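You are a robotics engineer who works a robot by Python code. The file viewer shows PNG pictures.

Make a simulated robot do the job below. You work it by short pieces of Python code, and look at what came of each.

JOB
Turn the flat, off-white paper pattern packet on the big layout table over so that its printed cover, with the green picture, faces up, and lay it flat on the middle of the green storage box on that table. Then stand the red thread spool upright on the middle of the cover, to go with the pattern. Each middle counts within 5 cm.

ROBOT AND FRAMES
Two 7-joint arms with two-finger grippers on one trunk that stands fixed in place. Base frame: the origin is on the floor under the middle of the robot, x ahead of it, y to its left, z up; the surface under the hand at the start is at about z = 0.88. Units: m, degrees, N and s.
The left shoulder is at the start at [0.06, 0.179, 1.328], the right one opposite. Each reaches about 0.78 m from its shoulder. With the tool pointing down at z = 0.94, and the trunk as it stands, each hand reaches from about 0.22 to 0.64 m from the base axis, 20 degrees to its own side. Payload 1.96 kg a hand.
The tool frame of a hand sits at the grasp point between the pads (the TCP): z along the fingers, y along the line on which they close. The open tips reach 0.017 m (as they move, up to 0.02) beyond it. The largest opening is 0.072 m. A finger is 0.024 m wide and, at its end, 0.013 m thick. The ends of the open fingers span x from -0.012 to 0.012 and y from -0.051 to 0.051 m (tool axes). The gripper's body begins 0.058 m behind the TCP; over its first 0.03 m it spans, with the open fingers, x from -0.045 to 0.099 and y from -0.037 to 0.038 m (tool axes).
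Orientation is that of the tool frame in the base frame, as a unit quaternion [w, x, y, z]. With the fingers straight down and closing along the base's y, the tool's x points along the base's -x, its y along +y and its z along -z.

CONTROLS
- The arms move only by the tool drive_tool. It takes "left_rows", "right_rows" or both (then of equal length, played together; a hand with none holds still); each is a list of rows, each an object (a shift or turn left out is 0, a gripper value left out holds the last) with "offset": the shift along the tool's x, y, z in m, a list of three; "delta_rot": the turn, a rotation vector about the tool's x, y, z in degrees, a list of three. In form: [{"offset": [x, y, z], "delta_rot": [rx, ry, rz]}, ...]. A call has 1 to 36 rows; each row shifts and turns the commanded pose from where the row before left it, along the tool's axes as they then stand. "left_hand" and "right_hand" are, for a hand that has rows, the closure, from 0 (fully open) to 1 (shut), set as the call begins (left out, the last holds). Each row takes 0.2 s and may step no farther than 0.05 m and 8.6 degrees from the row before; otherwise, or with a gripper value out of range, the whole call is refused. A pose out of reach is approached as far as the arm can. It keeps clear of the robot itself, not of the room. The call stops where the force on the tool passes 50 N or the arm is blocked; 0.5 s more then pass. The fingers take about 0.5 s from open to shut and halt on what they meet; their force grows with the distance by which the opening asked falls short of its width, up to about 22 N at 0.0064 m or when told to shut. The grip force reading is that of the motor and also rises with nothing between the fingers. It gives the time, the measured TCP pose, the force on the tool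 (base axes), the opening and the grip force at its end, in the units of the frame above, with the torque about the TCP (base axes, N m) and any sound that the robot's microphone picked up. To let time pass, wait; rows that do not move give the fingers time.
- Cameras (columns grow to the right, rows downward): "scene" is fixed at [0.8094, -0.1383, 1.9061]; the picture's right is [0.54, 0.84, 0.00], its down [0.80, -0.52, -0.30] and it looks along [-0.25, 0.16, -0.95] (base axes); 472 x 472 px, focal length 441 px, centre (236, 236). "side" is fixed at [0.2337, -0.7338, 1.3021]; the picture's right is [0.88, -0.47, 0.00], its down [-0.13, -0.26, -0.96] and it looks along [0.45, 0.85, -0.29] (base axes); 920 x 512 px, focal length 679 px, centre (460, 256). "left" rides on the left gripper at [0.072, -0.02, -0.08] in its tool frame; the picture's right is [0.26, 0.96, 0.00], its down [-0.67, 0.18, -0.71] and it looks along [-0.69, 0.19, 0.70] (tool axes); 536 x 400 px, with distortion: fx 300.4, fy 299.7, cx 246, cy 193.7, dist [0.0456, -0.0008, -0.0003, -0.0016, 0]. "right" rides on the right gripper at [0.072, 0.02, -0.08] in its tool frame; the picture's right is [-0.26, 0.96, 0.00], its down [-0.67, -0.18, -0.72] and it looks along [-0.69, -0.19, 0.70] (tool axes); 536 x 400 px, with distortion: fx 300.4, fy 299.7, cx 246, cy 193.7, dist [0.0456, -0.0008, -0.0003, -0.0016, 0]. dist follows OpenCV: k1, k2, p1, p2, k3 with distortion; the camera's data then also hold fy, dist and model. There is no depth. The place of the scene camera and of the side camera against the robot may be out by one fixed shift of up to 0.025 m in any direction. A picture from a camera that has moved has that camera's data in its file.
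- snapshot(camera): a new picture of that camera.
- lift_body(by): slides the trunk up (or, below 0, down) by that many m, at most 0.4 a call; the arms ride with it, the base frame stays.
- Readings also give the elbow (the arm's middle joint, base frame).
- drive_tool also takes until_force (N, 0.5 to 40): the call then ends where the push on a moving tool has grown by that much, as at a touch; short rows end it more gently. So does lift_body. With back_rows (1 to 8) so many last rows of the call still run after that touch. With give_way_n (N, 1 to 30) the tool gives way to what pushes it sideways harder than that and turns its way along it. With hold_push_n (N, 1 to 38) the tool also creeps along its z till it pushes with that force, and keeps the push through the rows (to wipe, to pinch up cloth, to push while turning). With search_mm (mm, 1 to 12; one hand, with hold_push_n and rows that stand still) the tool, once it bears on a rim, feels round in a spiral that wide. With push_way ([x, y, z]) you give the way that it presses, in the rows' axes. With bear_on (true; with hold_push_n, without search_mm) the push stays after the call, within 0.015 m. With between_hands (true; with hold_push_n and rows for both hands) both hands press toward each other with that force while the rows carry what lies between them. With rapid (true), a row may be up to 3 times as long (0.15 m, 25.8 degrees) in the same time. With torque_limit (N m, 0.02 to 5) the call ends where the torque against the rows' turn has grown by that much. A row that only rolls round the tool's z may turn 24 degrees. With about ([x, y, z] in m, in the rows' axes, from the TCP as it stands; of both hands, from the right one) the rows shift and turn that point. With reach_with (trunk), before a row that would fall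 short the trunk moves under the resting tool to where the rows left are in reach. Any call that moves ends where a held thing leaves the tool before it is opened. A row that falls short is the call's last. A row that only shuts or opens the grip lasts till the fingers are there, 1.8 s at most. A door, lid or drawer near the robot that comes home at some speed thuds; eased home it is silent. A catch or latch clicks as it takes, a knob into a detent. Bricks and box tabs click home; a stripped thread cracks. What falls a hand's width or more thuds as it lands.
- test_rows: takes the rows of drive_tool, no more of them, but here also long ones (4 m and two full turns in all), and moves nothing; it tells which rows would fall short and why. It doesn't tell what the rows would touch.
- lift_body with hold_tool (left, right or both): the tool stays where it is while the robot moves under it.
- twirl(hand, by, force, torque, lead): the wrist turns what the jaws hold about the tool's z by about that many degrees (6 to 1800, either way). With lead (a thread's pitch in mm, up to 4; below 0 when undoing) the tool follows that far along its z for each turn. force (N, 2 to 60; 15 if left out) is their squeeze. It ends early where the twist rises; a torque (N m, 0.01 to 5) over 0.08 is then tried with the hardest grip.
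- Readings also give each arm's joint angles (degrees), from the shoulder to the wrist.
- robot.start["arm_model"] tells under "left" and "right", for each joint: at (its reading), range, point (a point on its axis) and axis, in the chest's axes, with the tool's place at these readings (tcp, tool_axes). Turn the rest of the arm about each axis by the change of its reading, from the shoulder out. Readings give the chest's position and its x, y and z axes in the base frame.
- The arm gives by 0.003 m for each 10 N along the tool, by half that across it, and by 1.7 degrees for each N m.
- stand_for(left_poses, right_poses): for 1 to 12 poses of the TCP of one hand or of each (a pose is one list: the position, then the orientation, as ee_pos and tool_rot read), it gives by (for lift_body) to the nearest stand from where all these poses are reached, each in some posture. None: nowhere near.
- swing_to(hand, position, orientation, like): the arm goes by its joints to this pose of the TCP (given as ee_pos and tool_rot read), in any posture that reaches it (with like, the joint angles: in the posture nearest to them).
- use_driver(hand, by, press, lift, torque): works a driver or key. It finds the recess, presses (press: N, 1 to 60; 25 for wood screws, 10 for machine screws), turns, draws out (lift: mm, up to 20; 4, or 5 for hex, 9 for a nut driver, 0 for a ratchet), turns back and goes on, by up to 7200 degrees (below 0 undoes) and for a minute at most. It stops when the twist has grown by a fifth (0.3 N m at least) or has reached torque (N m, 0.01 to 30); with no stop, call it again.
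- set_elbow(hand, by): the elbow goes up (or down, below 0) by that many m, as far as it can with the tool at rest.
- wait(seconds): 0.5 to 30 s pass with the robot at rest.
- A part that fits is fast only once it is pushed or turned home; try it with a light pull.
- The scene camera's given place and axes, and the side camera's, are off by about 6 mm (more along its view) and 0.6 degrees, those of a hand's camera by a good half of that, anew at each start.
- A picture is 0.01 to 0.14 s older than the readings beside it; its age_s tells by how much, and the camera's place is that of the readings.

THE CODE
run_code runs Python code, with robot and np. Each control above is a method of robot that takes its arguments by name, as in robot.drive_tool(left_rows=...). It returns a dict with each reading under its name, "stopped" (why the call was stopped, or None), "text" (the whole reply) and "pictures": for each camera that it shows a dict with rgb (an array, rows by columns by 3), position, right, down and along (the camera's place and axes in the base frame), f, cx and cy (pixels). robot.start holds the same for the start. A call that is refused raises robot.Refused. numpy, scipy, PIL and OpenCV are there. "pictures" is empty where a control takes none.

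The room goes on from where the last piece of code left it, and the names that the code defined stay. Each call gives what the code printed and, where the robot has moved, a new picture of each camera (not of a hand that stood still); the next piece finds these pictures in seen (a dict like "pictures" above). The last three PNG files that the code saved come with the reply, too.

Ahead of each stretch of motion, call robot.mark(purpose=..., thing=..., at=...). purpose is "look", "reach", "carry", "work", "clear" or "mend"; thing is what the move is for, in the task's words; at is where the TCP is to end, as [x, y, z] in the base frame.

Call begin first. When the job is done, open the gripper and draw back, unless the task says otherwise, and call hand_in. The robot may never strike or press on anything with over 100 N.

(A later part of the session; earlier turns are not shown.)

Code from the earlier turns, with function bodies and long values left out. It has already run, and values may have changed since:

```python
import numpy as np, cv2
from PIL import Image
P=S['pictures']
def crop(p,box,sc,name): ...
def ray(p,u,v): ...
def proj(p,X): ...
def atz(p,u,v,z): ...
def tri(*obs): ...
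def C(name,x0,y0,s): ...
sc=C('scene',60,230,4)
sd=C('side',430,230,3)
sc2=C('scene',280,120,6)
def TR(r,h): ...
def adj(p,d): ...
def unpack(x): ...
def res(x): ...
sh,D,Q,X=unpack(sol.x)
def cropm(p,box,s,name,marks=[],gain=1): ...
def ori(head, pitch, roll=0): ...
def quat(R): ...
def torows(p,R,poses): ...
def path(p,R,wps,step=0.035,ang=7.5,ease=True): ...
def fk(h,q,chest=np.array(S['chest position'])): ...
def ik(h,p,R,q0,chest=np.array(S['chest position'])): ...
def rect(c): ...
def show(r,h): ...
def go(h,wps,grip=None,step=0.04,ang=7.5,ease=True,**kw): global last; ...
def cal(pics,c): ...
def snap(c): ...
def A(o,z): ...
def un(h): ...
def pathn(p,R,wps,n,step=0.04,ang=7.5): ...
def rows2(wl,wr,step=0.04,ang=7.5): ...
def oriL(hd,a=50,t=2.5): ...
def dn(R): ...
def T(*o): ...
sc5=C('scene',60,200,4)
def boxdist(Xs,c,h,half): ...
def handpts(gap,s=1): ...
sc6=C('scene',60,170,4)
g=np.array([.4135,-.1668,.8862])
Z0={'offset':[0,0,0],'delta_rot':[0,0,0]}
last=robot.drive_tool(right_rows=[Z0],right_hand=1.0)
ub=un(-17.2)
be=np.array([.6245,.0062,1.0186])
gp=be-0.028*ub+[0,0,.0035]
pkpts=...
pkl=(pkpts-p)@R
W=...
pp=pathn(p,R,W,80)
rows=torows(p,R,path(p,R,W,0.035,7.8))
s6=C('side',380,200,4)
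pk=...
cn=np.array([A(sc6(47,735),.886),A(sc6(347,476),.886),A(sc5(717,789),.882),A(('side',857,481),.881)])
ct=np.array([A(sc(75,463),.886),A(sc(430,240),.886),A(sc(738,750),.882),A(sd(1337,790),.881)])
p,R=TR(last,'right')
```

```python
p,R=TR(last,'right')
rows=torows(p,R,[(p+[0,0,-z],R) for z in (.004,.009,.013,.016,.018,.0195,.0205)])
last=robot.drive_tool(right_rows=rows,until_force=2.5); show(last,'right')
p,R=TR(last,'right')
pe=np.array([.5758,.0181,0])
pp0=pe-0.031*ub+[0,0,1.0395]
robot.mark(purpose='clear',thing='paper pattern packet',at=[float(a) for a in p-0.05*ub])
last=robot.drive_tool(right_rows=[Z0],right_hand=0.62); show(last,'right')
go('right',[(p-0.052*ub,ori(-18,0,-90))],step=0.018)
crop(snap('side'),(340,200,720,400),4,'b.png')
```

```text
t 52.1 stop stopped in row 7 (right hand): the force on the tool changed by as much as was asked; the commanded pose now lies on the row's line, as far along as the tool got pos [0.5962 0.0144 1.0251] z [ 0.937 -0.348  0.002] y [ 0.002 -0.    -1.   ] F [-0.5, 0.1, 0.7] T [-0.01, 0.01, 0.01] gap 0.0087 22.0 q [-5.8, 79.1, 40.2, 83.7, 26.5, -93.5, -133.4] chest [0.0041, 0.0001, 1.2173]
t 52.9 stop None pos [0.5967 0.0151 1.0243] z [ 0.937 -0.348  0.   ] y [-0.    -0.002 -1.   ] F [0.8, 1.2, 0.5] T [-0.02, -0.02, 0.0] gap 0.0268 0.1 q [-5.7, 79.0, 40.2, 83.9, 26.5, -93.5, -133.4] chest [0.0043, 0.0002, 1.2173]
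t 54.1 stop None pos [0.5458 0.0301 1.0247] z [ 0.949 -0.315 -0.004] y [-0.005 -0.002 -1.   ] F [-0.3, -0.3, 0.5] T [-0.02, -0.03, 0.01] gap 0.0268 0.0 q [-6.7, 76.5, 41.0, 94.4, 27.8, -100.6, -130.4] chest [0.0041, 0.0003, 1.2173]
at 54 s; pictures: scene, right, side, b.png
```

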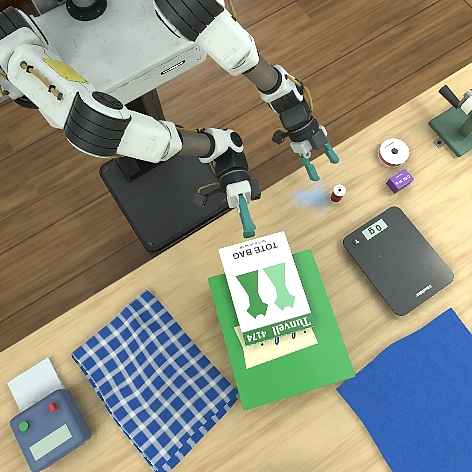

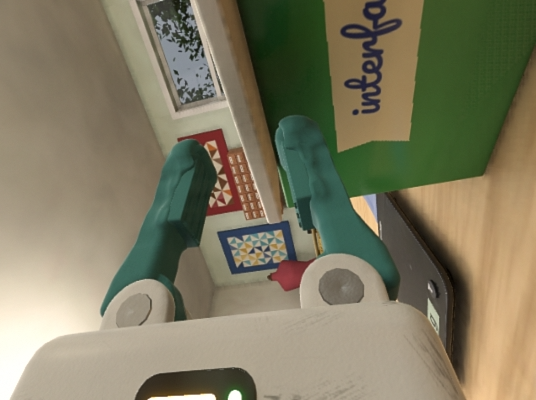

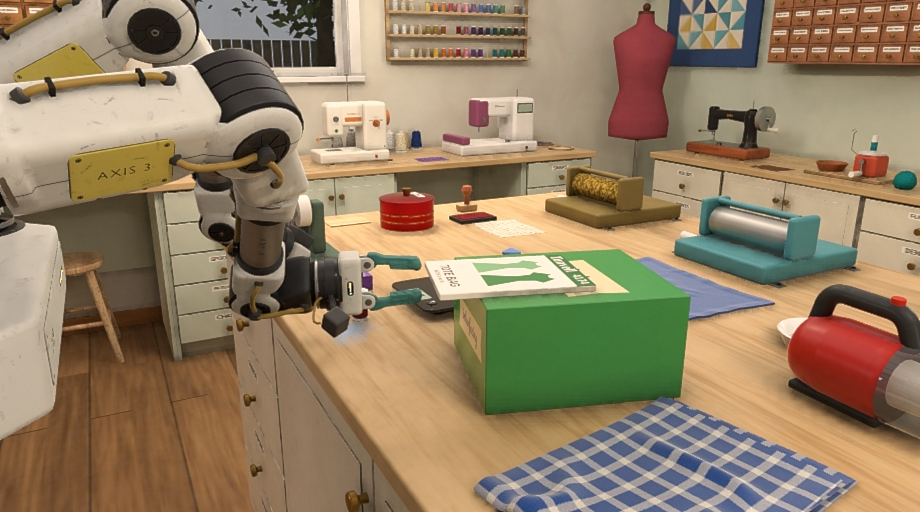

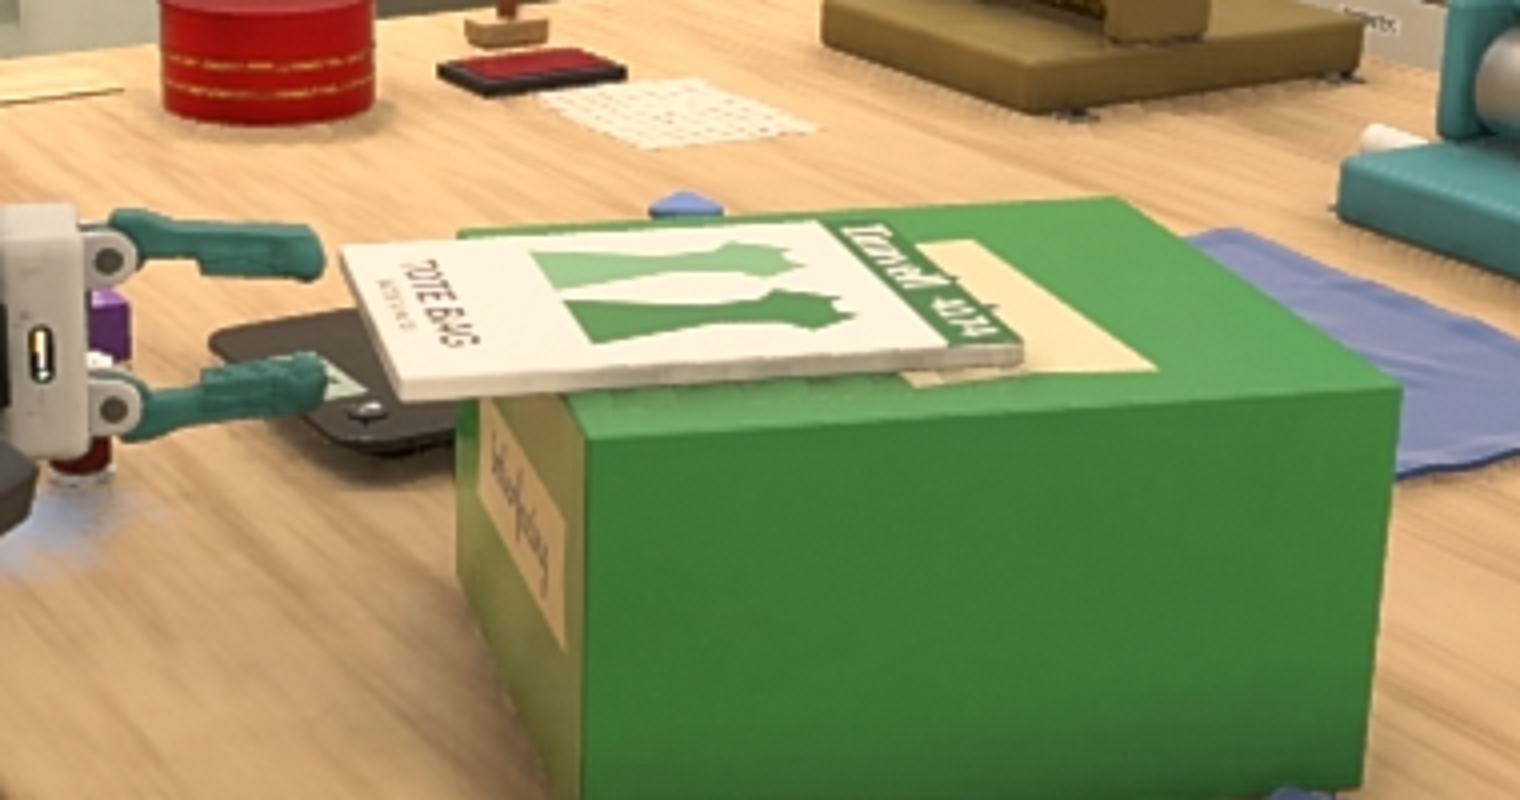

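```python
s7=C('side',340,200,4)
print(A(s7(401,381),1.027),A(s7(339,246),1.027),A(s7(1024,343),1.027))
Rp=ori(-17.2,12,-90)
e=np.array([.6353,.0028,1.0512])
robot.mark(purpose='work',thing='paper pattern packet',at=[float(a) for a in e])
go('right',[([.550,.0275,1.0512],Rp)],step=0.012,ang=5)
go('right',[(e,Rp)],step=0.006,until_force=5)
crop(snap('side'),(380,200,720,400),4,'b.png')
crop(snap('scene'),(60,170,380,472),4,'a.png')
```

```text
[ 0.5546 -0.0499  1.027 ] [0.5976 0.0873 1.027 ] [ 0.7443 -0.1083  1.027 ]
t 55.3 stop None pos [0.5503 0.0275 1.0521] z [ 0.938 -0.281 -0.203] y [-0.192  0.065 -0.979] F [-0.6, 0.0, -0.4] T [0.0, 0.0, 0.06] gap 0.0268 0.0 q [1.0, 69.0, 49.2, 101.5, 34.8, -91.2, -136.1] chest [0.0041, 0.0002, 1.2173]
t 58.1 stop stopped in row 10 (right hand): the force on the tool changed by as much as was asked; the commanded pose now lies on the row's line, as far along as the tool got pos [0.5924 0.0139 1.0517] z [ 0.937 -0.283 -0.204] y [-0.195  0.058 -0.979] F [-0.8, 1.6, 1.4] T [0.02, -0.02, 0.0] gap 0.0266 0.1 q [1.5, 69.6, 46.8, 94.0, 34.1, -83.7, -138.8] chest [0.0024, -0.0003, 1.2179]
at 59 s; pictures: scene, right, side, b.png, a.png
```

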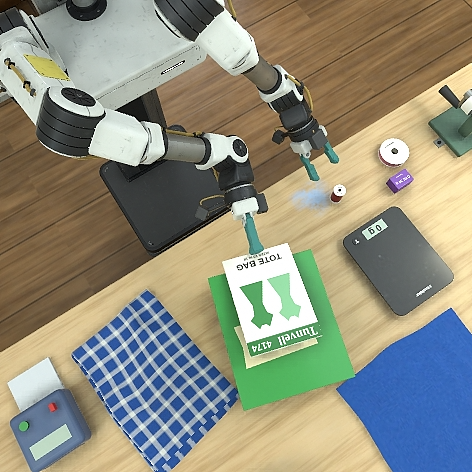

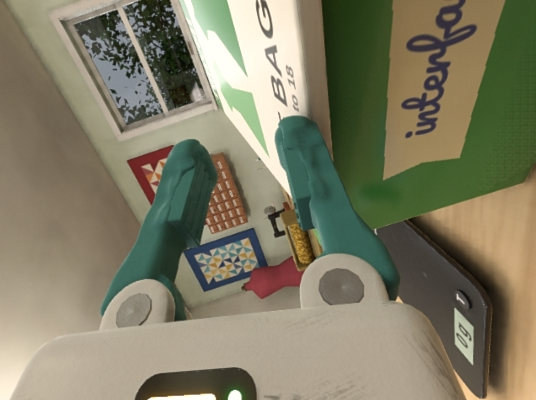

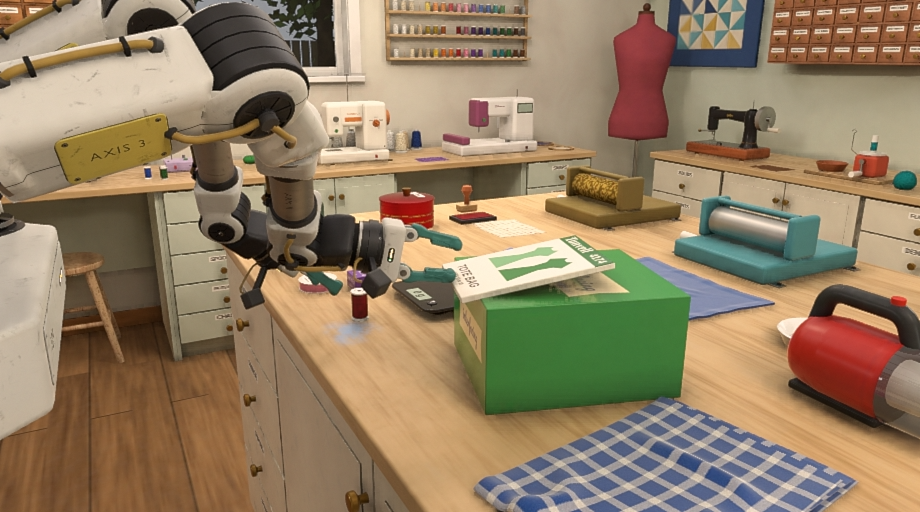

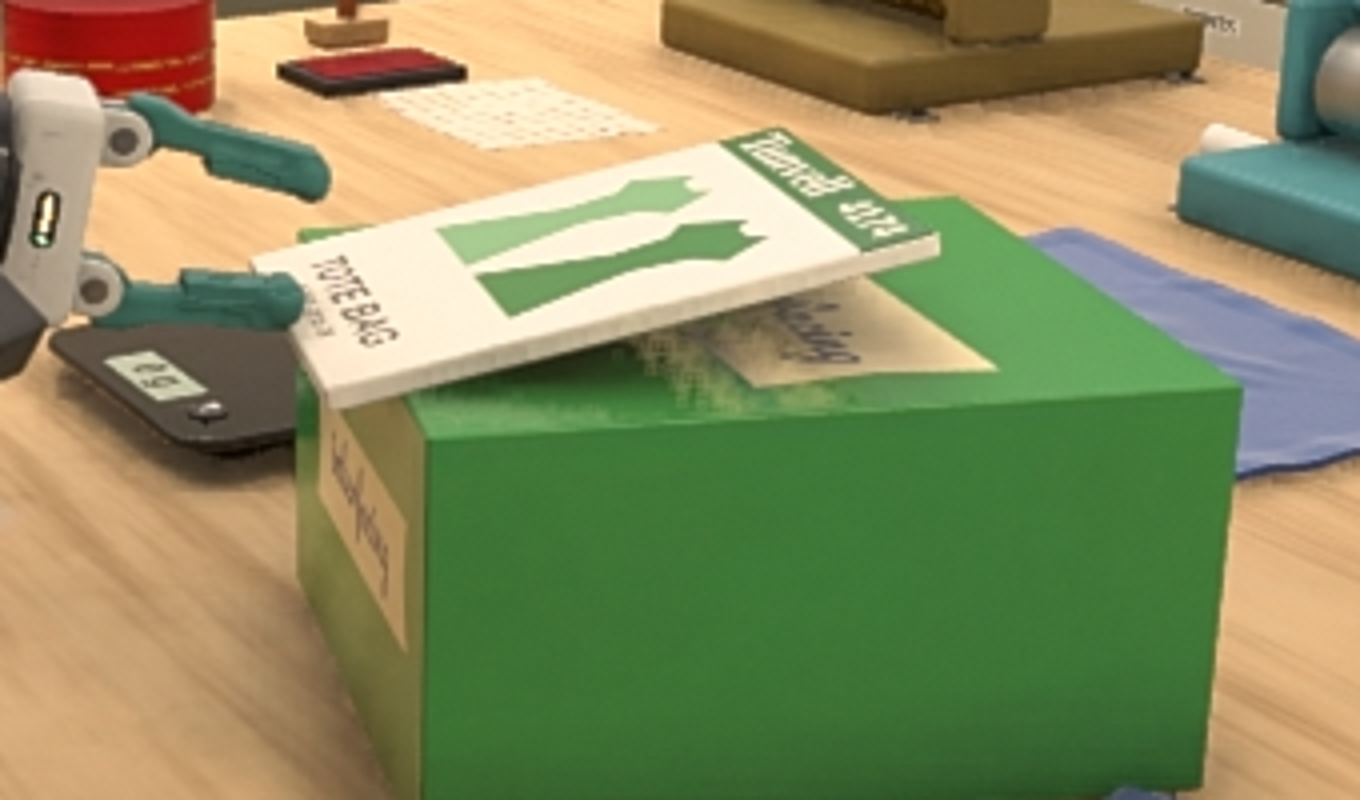

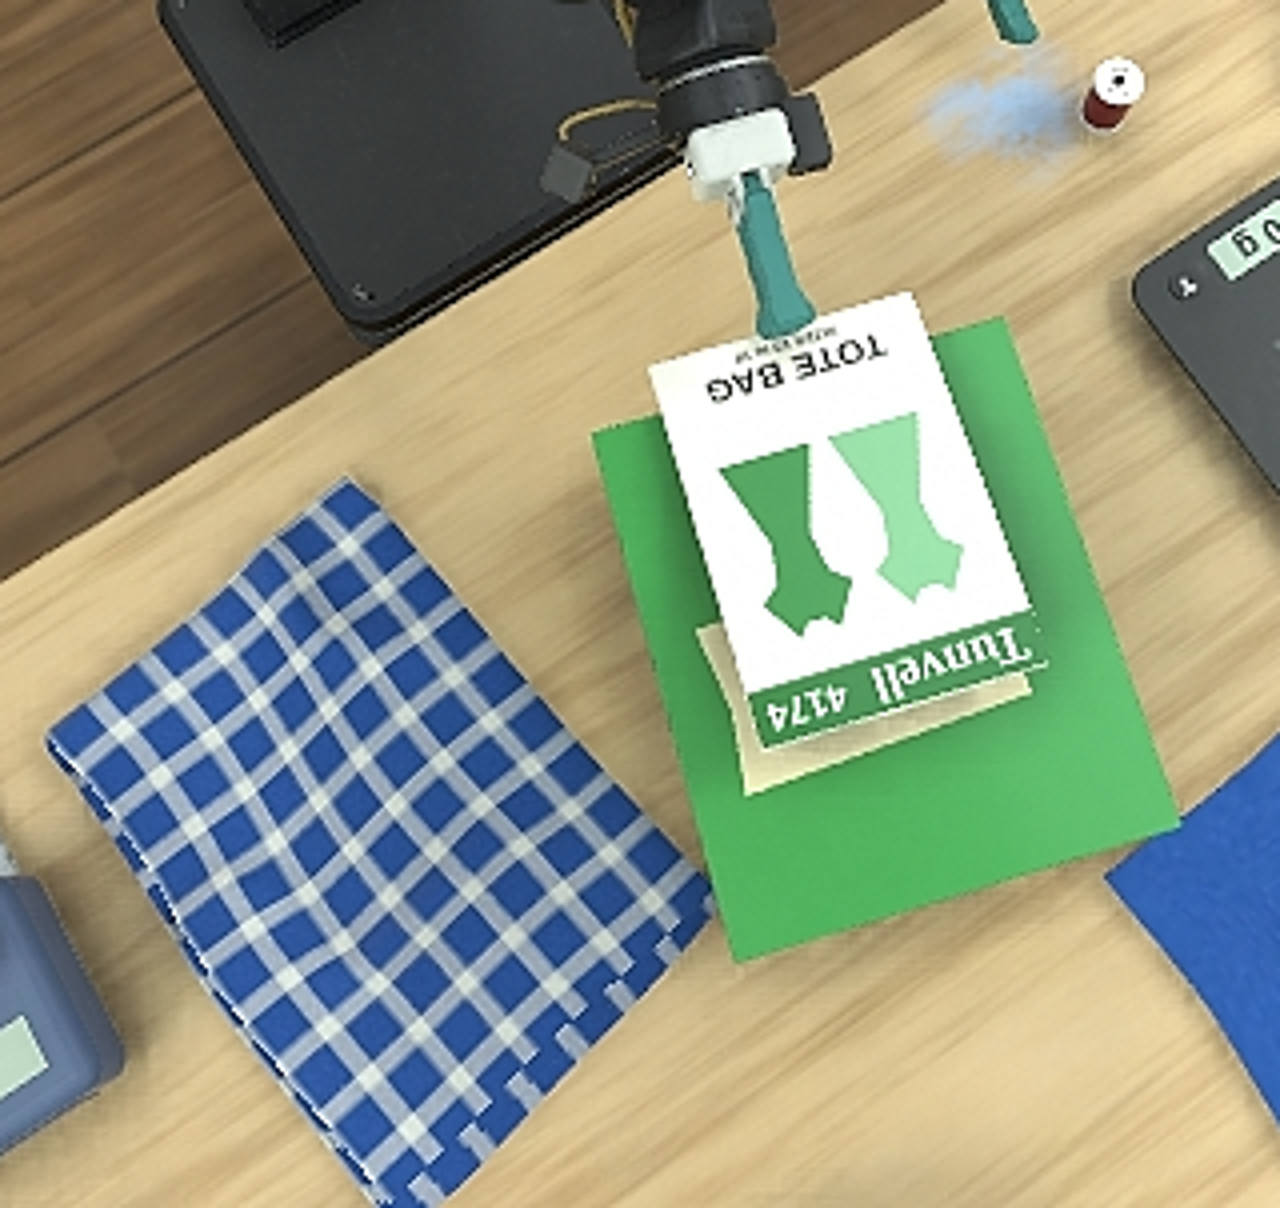

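```python
p,R=TR(last,'right'); nb=un(72.8)
def onplane(c,u,v,off):
    o,d=ray(Q[c],u,v); Xp=o+d*((p+off*nb-o)@nb)/(d@nb); return Xp,(Xp-be)@ub
for uv in [(280,330),(296,322),(305,303),(298,283),(110,327)]:
    print(uv,onplane(*s6(*uv),-.009),onplane(*s6(*uv),0))
print(T(sc6(648,366),s6(327,388)),T(sc6(912,291),s6(249,258)))
cropm(cal(seen,'side'),(400,235,500,310),12,'a.png',[be,be+[0,0,.008],be-.02*ub,be-.02*ub+[0,0,.008]])
cropm(cal(seen,'right'),(200,40,400,240),5,'b.png',[be+k*nb for k in(-.06,-.03,0,.02)]+[be+k*nb-.02*ub+[0,0,.008] for k in(-.012,0,.012)])
```

```text
(280, 330) (array([0.595 , 0.0037, 1.0211]), np.float64(-0.02745726730944899)) (array([0.5991, 0.0118, 1.018 ]), np.float64(-0.025925525730586704))
(296, 322) (array([0.6   , 0.0021, 1.0235]), np.float64(-0.022161020702514727)) (array([0.6042, 0.0102, 1.0205]), np.float64(-0.020571686245161074))
(305, 303) (array([0.6029, 0.0012, 1.0299]), np.float64(-0.01918079308345487)) (array([0.6071, 0.0094, 1.0269]), np.float64(-0.017559050790915465))
(298, 283) (array([0.6007, 0.0019, 1.0368]), np.float64(-0.021489848221973425)) (array([0.6049, 0.01  , 1.0339]), np.float64(-0.019893215245878663))
(110, 327) (array([0.542 , 0.0201, 1.0254]), np.float64(-0.08293764324942567)) (array([0.5455, 0.0284, 1.0224]), np.float64(-0.08200921091715022))
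(array([ 0.5799, -0.0566,  1.0229]), [0.0005, 0.0005]) (array([0.6206, 0.0787, 1.0217]), [0.0001, 0.0001])
at 59 s; pictures: a.png, b.png
```

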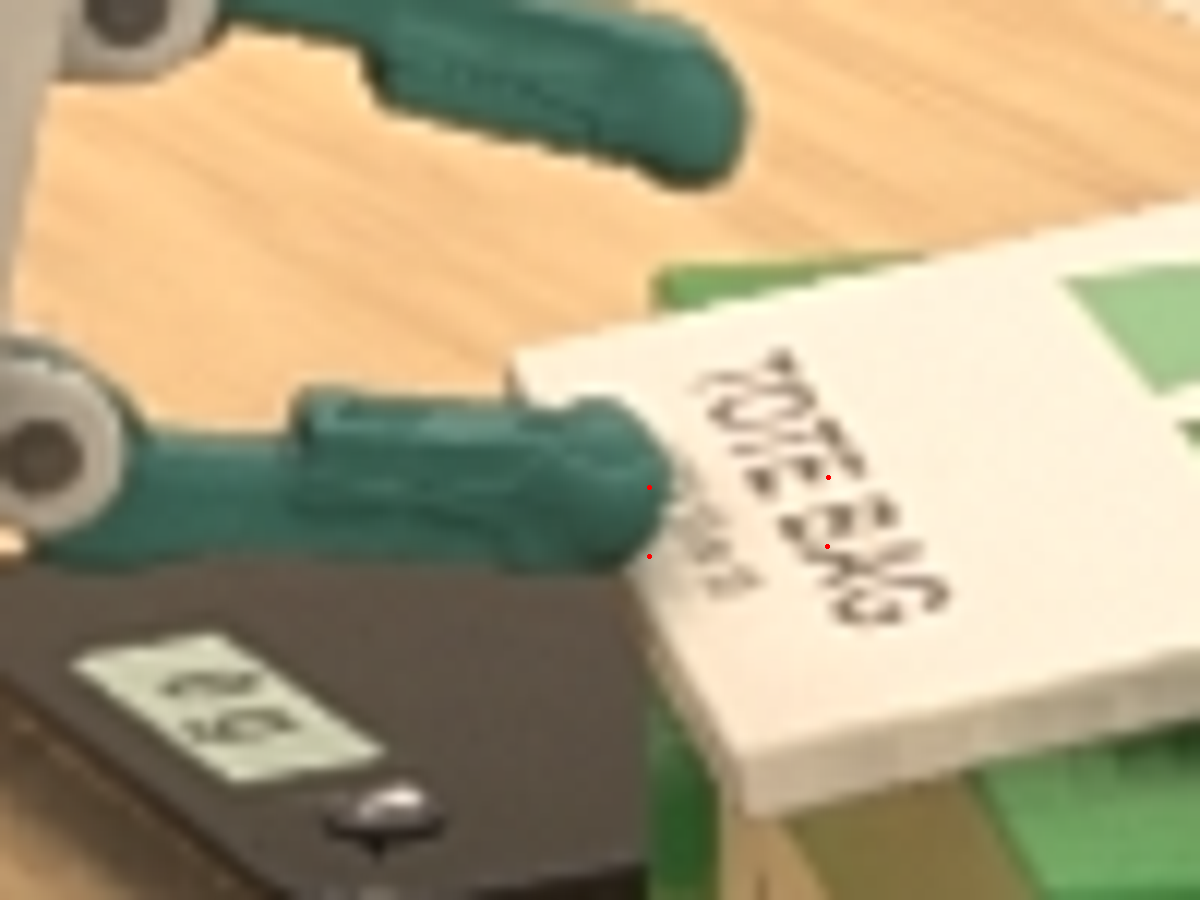

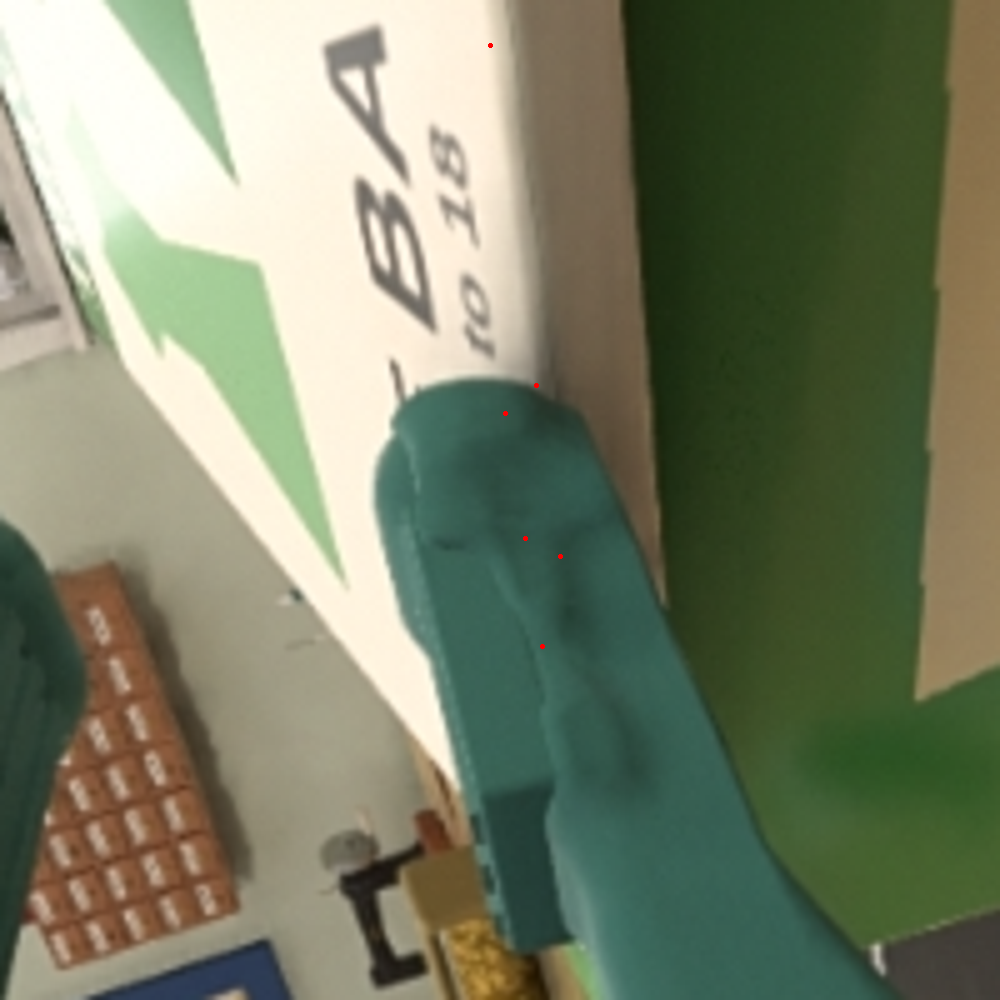

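```python
p,R=TR(last,'right'); Rq=ori(-17.2,20,-90)
c0=np.r_[(be+.0255*ub-.002*nb)[:2],1.063]
robot.mark(purpose='mend',thing='paper pattern packet',at=[float(a) for a in c0-[0,0,.005]])
ps=[(p+[0,0,z],R) for z in (.002,.0045,.008)]
ps+=path(ps[-1][0],R,[(p+.015*ub+[0,0,.016],ori(-17.2,14,-90)),(c0-.012*ub+[0,0,.004],ori(-17.2,19,-90)),(c0,Rq)],0.015)
last=robot.drive_tool(right_rows=torows(p,R,ps)); show(last,'right')
p,R=TR(last,'right')
robot.mark(purpose='work',thing='paper pattern packet',at=[float(a) for a in c0+.054*ub-[0,0,.005]])
zc=1.058
ps=[(np.r_[p[:2],z],R) for z in ((p[2]+zc)/2,zc,zc,zc,zc)]+[(np.r_[p[:2],zc]+d*ub,R) for d in (.004,.012,.021,.03,.039,.047,.052,.054)]
last=robot.drive_tool(right_rows=torows(p,R,ps),hold_push_n=4,push_way=dn(R)); show(last,'right')
crop(snap('side'),(380,200,720,400),4,'b.png')
crop(snap('scene'),(60,170,380,472),4,'a.png')
```

```text
t 61.3 stop None pos [ 0.6473 -0.0036  1.0618] z [ 0.897 -0.28  -0.342] y [-0.326  0.103 -0.94 ] F [0.5, 0.4, 0.4] T [-0.01, 0.01, 0.02] gap 0.0268 0.1 q [4.1, 69.2, 48.7, 83.1, 41.9, -69.5, -149.2] chest [0.0052, 0.0003, 1.2175]
t 64.3 stop None pos [ 0.6983 -0.0187  1.0605] z [ 0.897 -0.28  -0.342] y [-0.326  0.103 -0.94 ] F [-2.0, 0.7, 4.5] T [0.02, 0.08, -0.01] gap 0.0261 0.0 q [1.8, 73.9, 46.4, 68.4, 42.7, -60.7, -154.9] chest [0.0017, 0.0005, 1.2174]
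at 64 s; pictures: scene, right, side, b.png, a.png
```

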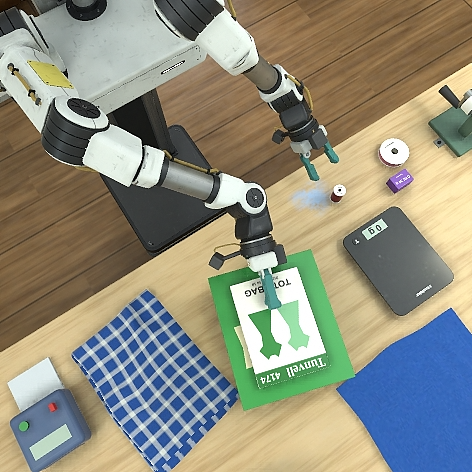

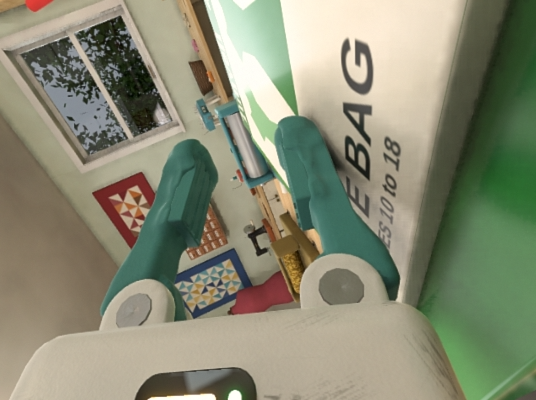

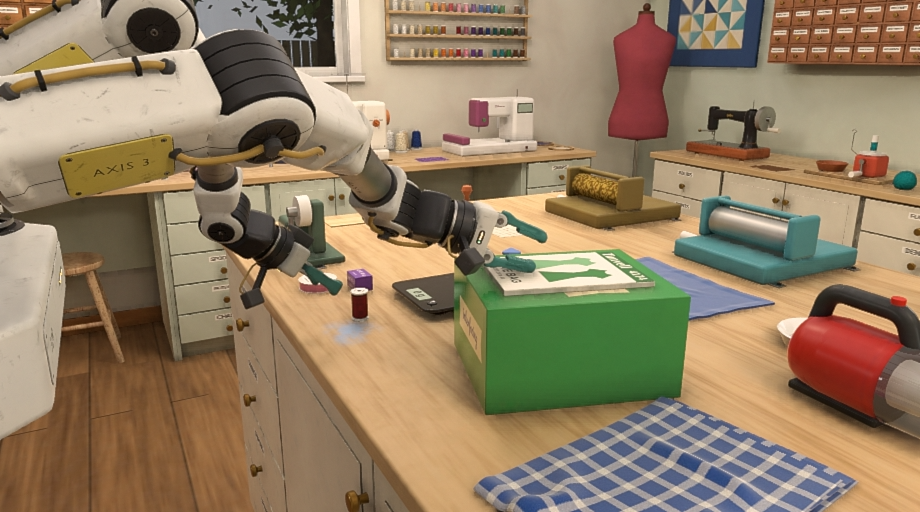

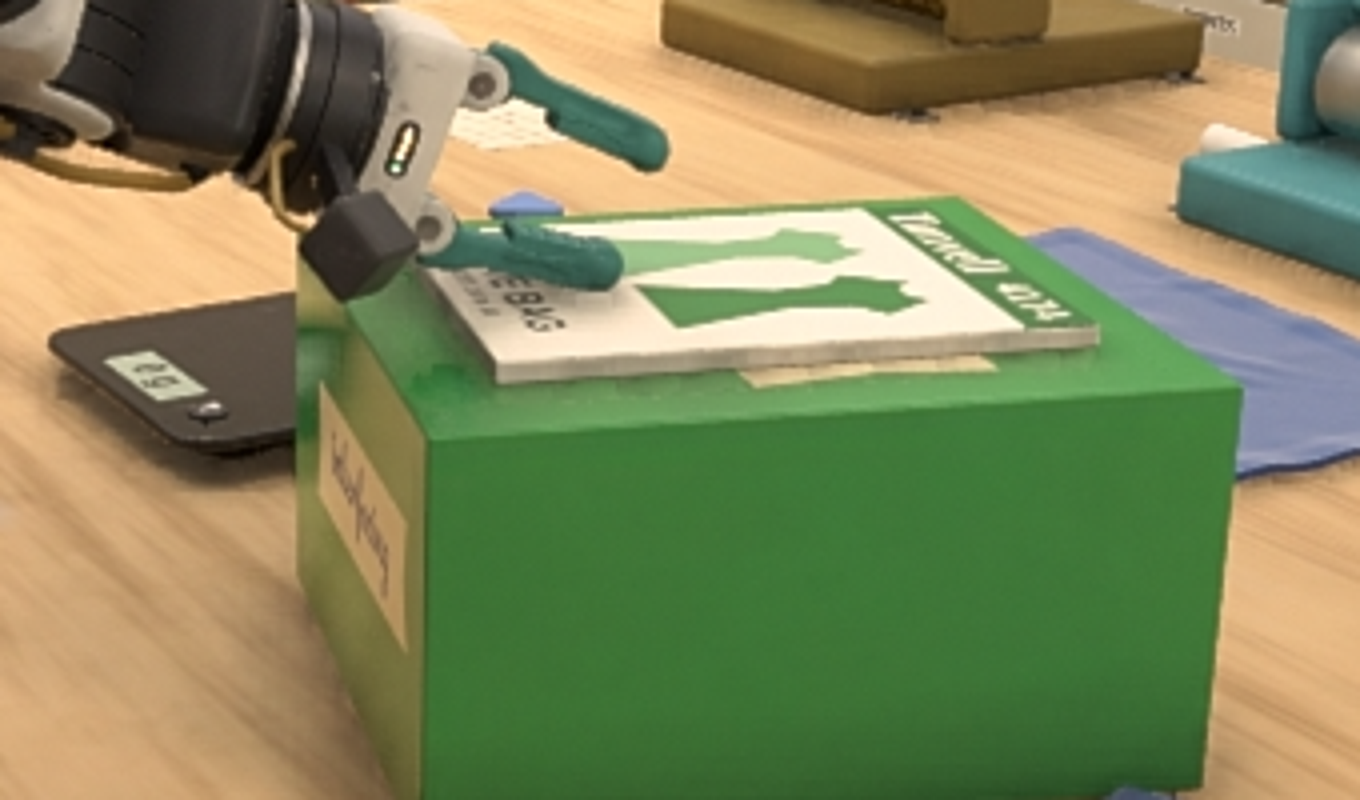

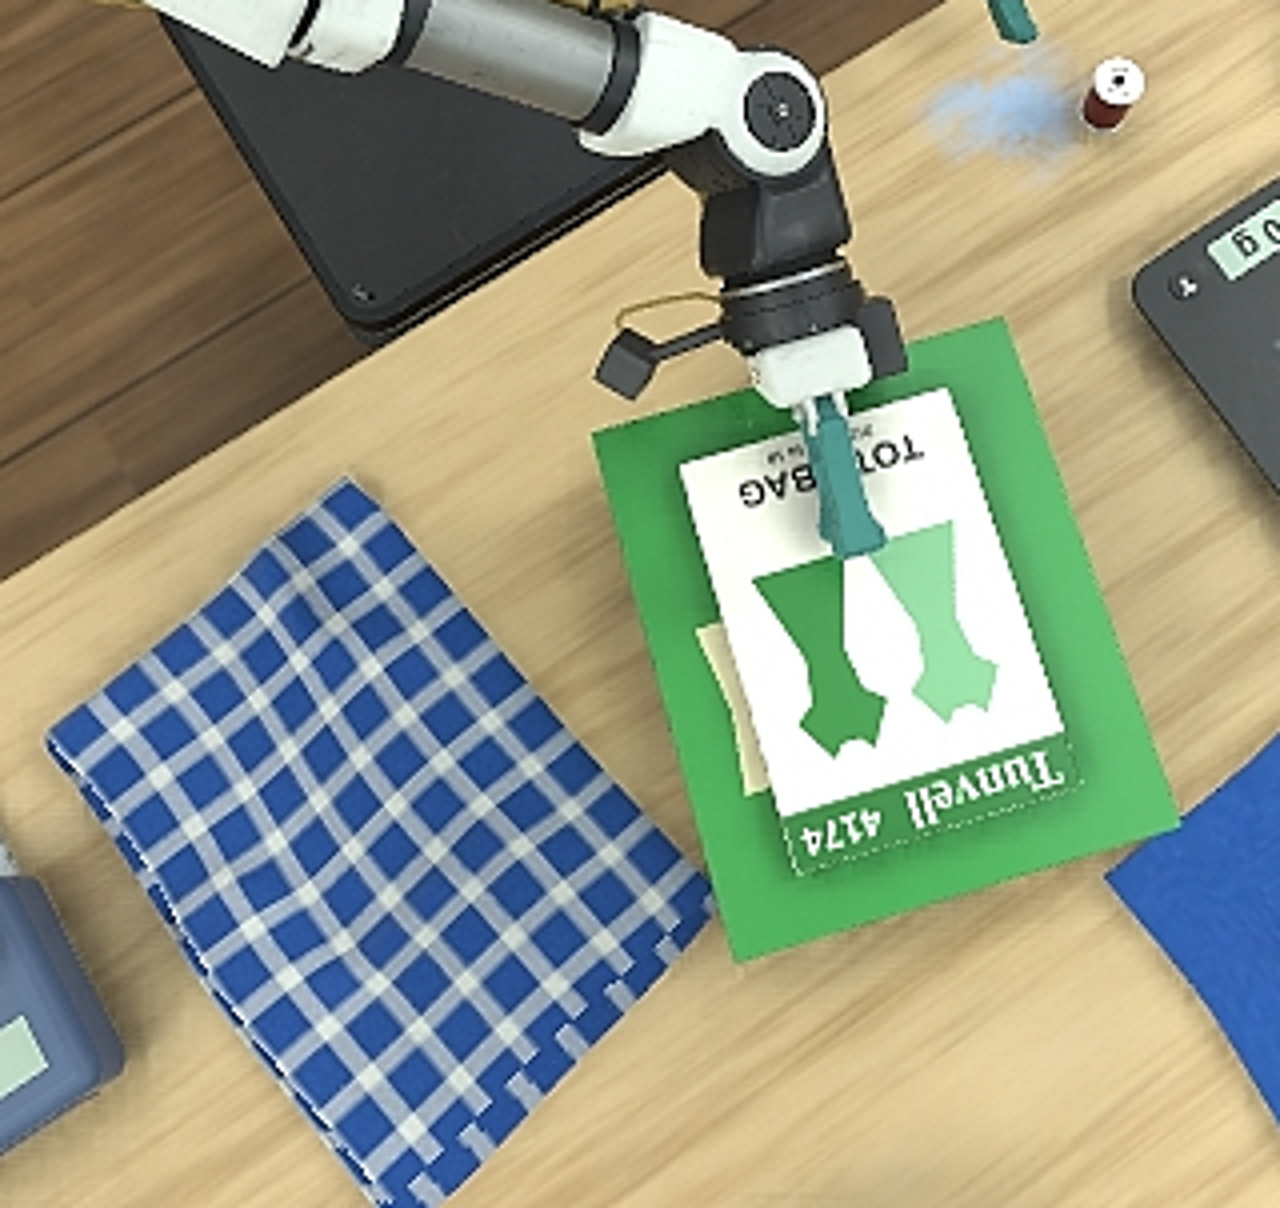

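```python
pk=np.array([A(sc6(679,465),1.027),A(sc6(947,387),1.027),A(sc6(1083,783),1.027),A(sc6(797,873),1.027)]); print(rect(pk),T(sc6(679,465),s6(497,362)),T(sc6(797,873),s6(1100,325)))
pc=pk.mean(0)
gs=np.array([.5650,.2790,.908]); Rs_=ori(10,42)
wl=[(gs-0.04*Rs_[:,2],Rs_),(gs,Rs_)]
p,R=TR(last,'right')
wr=[(p+[-.004,0,.03],ori(-17,21,-90)),([.62,-.10,1.125],ori(-12,32,-66)),([.565,-.21,1.06],ori(-4,47,-24)),([.575,-.243,.97],ori(0,55,-2)),([.58,-.245,.917],ori(0,55,0))]
print(min(boxdist(a+handpts(.027)@B.T,[.748,-.0321,.9534],-17.2,[.1294,.11,.0732]) for a,B in pathn(p,R,wr,60)[4:]))
rw=rows2(wl,wr); t=robot.test_rows(**rw)['text']; print(len(rw['left_rows']),t)
if t.startswith('every'):
    robot.mark(purpose='reach',thing='red thread spool',at=[float(a) for a in gs])
    last=robot.drive_tool(**rw); show(last,'left'); show(last,'right')
    crop(snap('side'),(240,230,440,360),6,'b.png')
```

```text
(array([ 0.7475, -0.0332,  1.027 ]), array([ 0.652 , -0.0041,  1.027 ]), np.float64(-16.945553123765354), np.float64(0.1995419613143317), np.float64(0.1405623130936124)) (array([ 0.6318, -0.0713,  1.0273]), [0.0001, 0.0001]) (array([ 0.8226, -0.1296,  1.0272]), [0.0001, 0.0001])
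0.034812607503554555
15 every row is in reach
t 68.6 stop None pos [0.5643 0.2797 0.9087] z [ 0.731  0.13  -0.669] y [-0.175  0.985  0.001] F [-0.1, -0.3, 0.8] T [-0.04, 0.0, 0.0] gap 0.0504 0.0 q [-19.4, 68.0, -34.0, 104.2, -17.5, -36.5, 47.2] chest [0.0028, -0.0002, 1.2178]
t 68.6 stop None pos [ 0.5796 -0.2451  0.9154] z [ 0.572 -0.005 -0.82 ] y [ 0.005  1.    -0.003] F [0.2, 0.4, -0.6] T [0.0, -0.01, 0.03] gap 0.027 0.0 q [54.3, 81.2, 57.4, 96.9, 56.7, -34.6, -113.0] chest [0.0028, -0.0002, 1.2178]
at 69 s; pictures: scene, right, left, side, b.png
```

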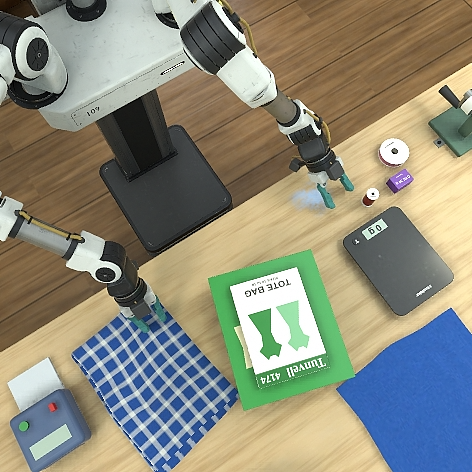

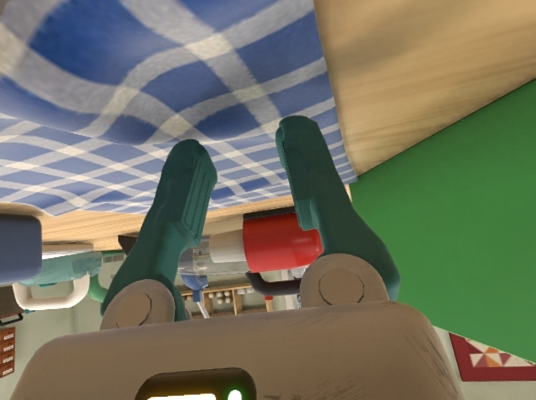

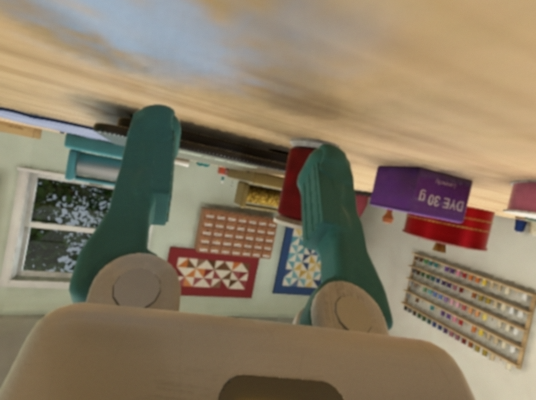

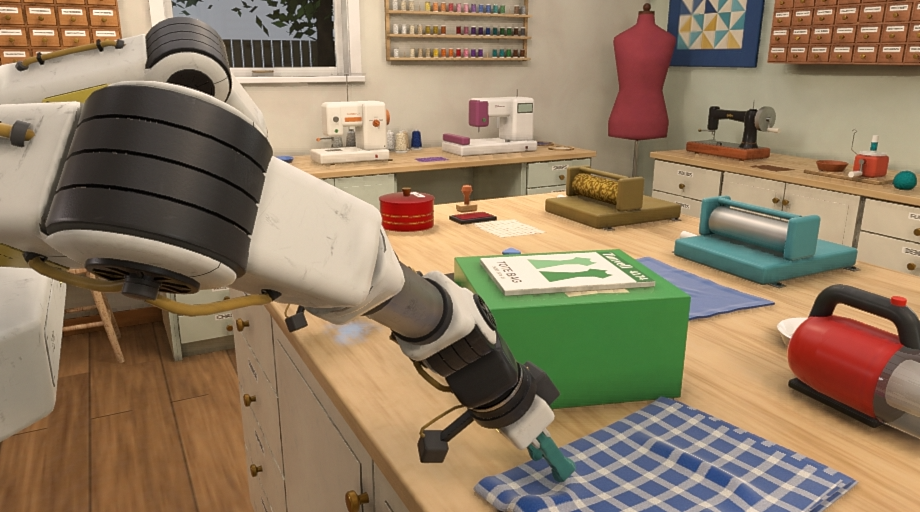

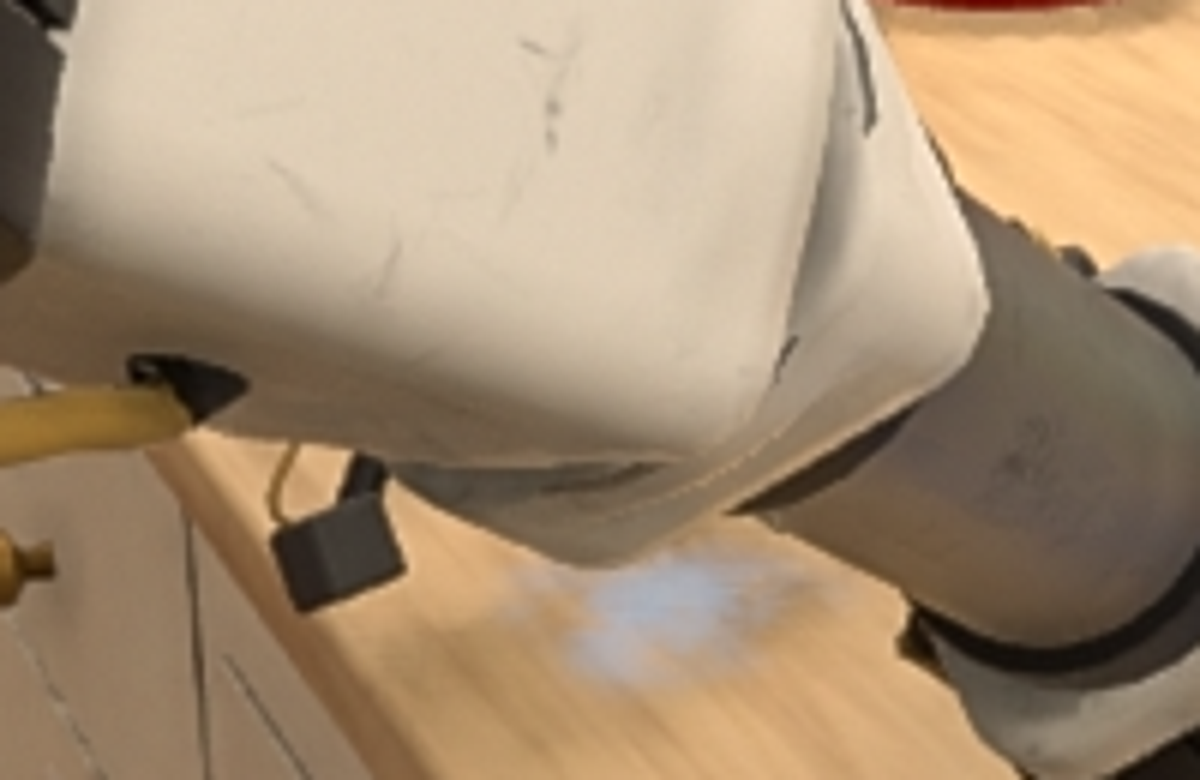

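```python
print(last['text'])
crop(seen['scene'],(280,120,440,260),6,'a.png')
crop(seen['left'],(200,100,500,280),4,'b.png')
for r_ in rw['left_rows']: print(np.round(r_['offset'],4),np.round(r_['delta_rot'],2))
```

```text
time: 68.6
left_ee_pos: [0.5643, 0.2797, 0.9087]
left_tool_rot: [0.405, -0.08, 0.91, 0.036]
left_contact_force: [-0.1, -0.3, 0.8]
left_wrist_torque: [-0.04, 0.0, 0.0]
left_finger_gap: 0.0504
left_grip_force: 0.0
left_joint angles: [-19.4, 68.0, -34.0, 104.2, -17.5, -36.5, 47.2]
left_elbow: [0.3126, 0.1128, 1.2923]
right_ee_pos: [0.5796, -0.2451, 0.9154]
right_tool_rot: [0.3, 0.002, 0.954, -0.002]
right_contact_force: [0.2, 0.4, -0.6]
right_wrist_torque: [0.0, -0.01, 0.03]
right_finger_gap: 0.027
right_grip_force: 0.0
right_joint angles: [54.3, 81.2, 57.4, 96.9, 56.7, -34.6, -113.0]
right_elbow: [0.2413, -0.3812, 1.2406]
left joints allow a turn about the tool's z of: [130.0, -310.0]
right joints allow a turn about the tool's z of: [200.0, -290.0]
trunk travel left (down, up): [-0.763, 0.227]
chest position: [0.0028, -0.0002, 1.2178]
chest axes: [[1.0, 0.0, -0.0025], [0.0, 1.0, 0.0006], [0.0025, -0.0006, 1.0]]
[-0.0003  0.0001  0.0033] [-0.01  0.07  0.02]
[-0.0005  0.0001  0.006 ] [-0.02  0.13  0.04]
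[-0.0004  0.0001  0.006 ] [-0.02  0.13  0.04]
[-0.0004  0.0001  0.006 ] [-0.02  0.13  0.04]
[-0.0004  0.0001  0.006 ] [-0.02  0.13  0.04]
[-0.0003  0.0001  0.006 ] [-0.02  0.13  0.04]
[-0.0003  0.0001  0.006 ] [-0.02  0.13  0.04]
[-0.0002  0.      0.006 ] [-0.02  0.11  0.03]
[-0.0002  0.      0.006 ] [0. 0. 0.]
[-0.0001  0.      0.0061] [0. 0. 0.]
[-0.      0.      0.0061] [0. 0. 0.]
[ 0.     -0.      0.0061] [0. 0. 0.]
[ 0.0001 -0.      0.0061] [0. 0. 0.]
[ 0.0001 -0.      0.0061] [0. 0. 0.]
[ 0.0001 -0.      0.0027] [0. 0. 0.]
at 69 s; pictures: a.png, b.png
```

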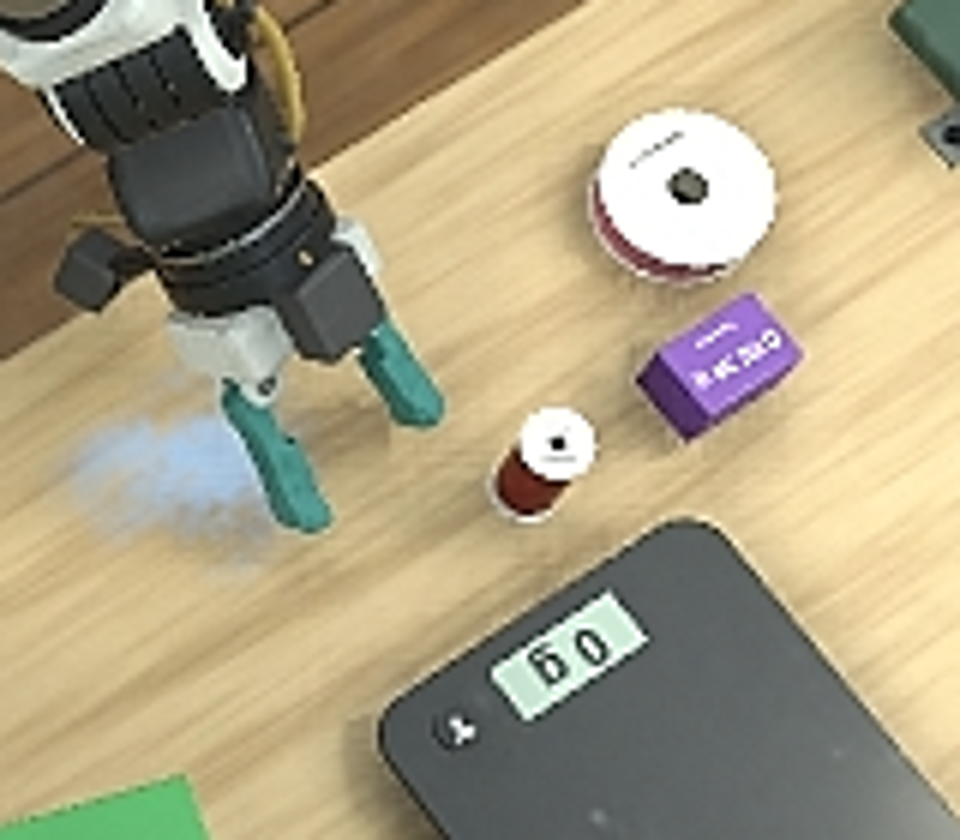

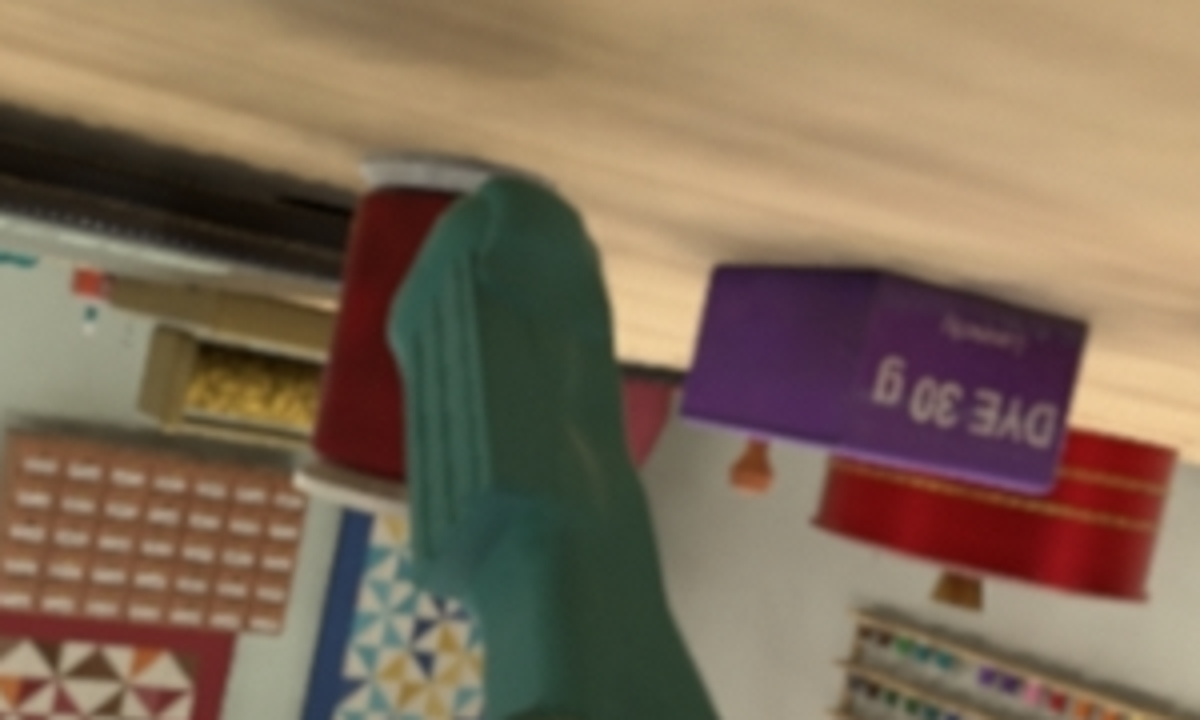

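```python
def z(p,u,v,r=10,s=24,g=3):
    a=(p['rgb'][v-r:v+r,u-r:u+r]/255.)**g*255
    return np.array(Image.fromarray(a.astype('uint8')).resize((2*r*s,2*r*s),Image.BICUBIC))
Image.fromarray(np.hstack([z(P['scene'],339,191),z(seen['scene'],373,195),z(P['left'],284,52,20,12,1.5)])).save('a.png')
sp2=A(sc2(558,443),.9302); print(sp2,A(sc2(358,420),.9302))
cropm(cal(seen,'left'),(200,100,500,280),4,'b.png',[np.r_[sp2[:2],z_]+.015*un(a) for a in range(0,360,30) for z_ in (.8803,.9302)])
print('scale',[A(sc2(*uv),.897) for uv in [(390,700),(660,520)]],'dye',[A(sc2(*uv),z_) for uv,z_ in [((636,378),.881),((686,441),.881),((660,348),.908)]],'ribbon r',np.linalg.norm(A(sc2(688,186),.8986)-A(sc2(777,195),.8986)))
```

```text
[0.6147 0.3381 0.9302] [0.5638 0.2788 0.9302]
scale [array([0.6584, 0.2315, 0.897 ]), array([0.6576, 0.3678, 0.897 ])] dye [array([0.6008, 0.4078, 0.881 ]), array([0.6342, 0.407 , 0.881 ]), array([0.6007, 0.4095, 0.908 ])] ribbon r 0.036748774552512485
at 69 s; pictures: a.png, b.png
```

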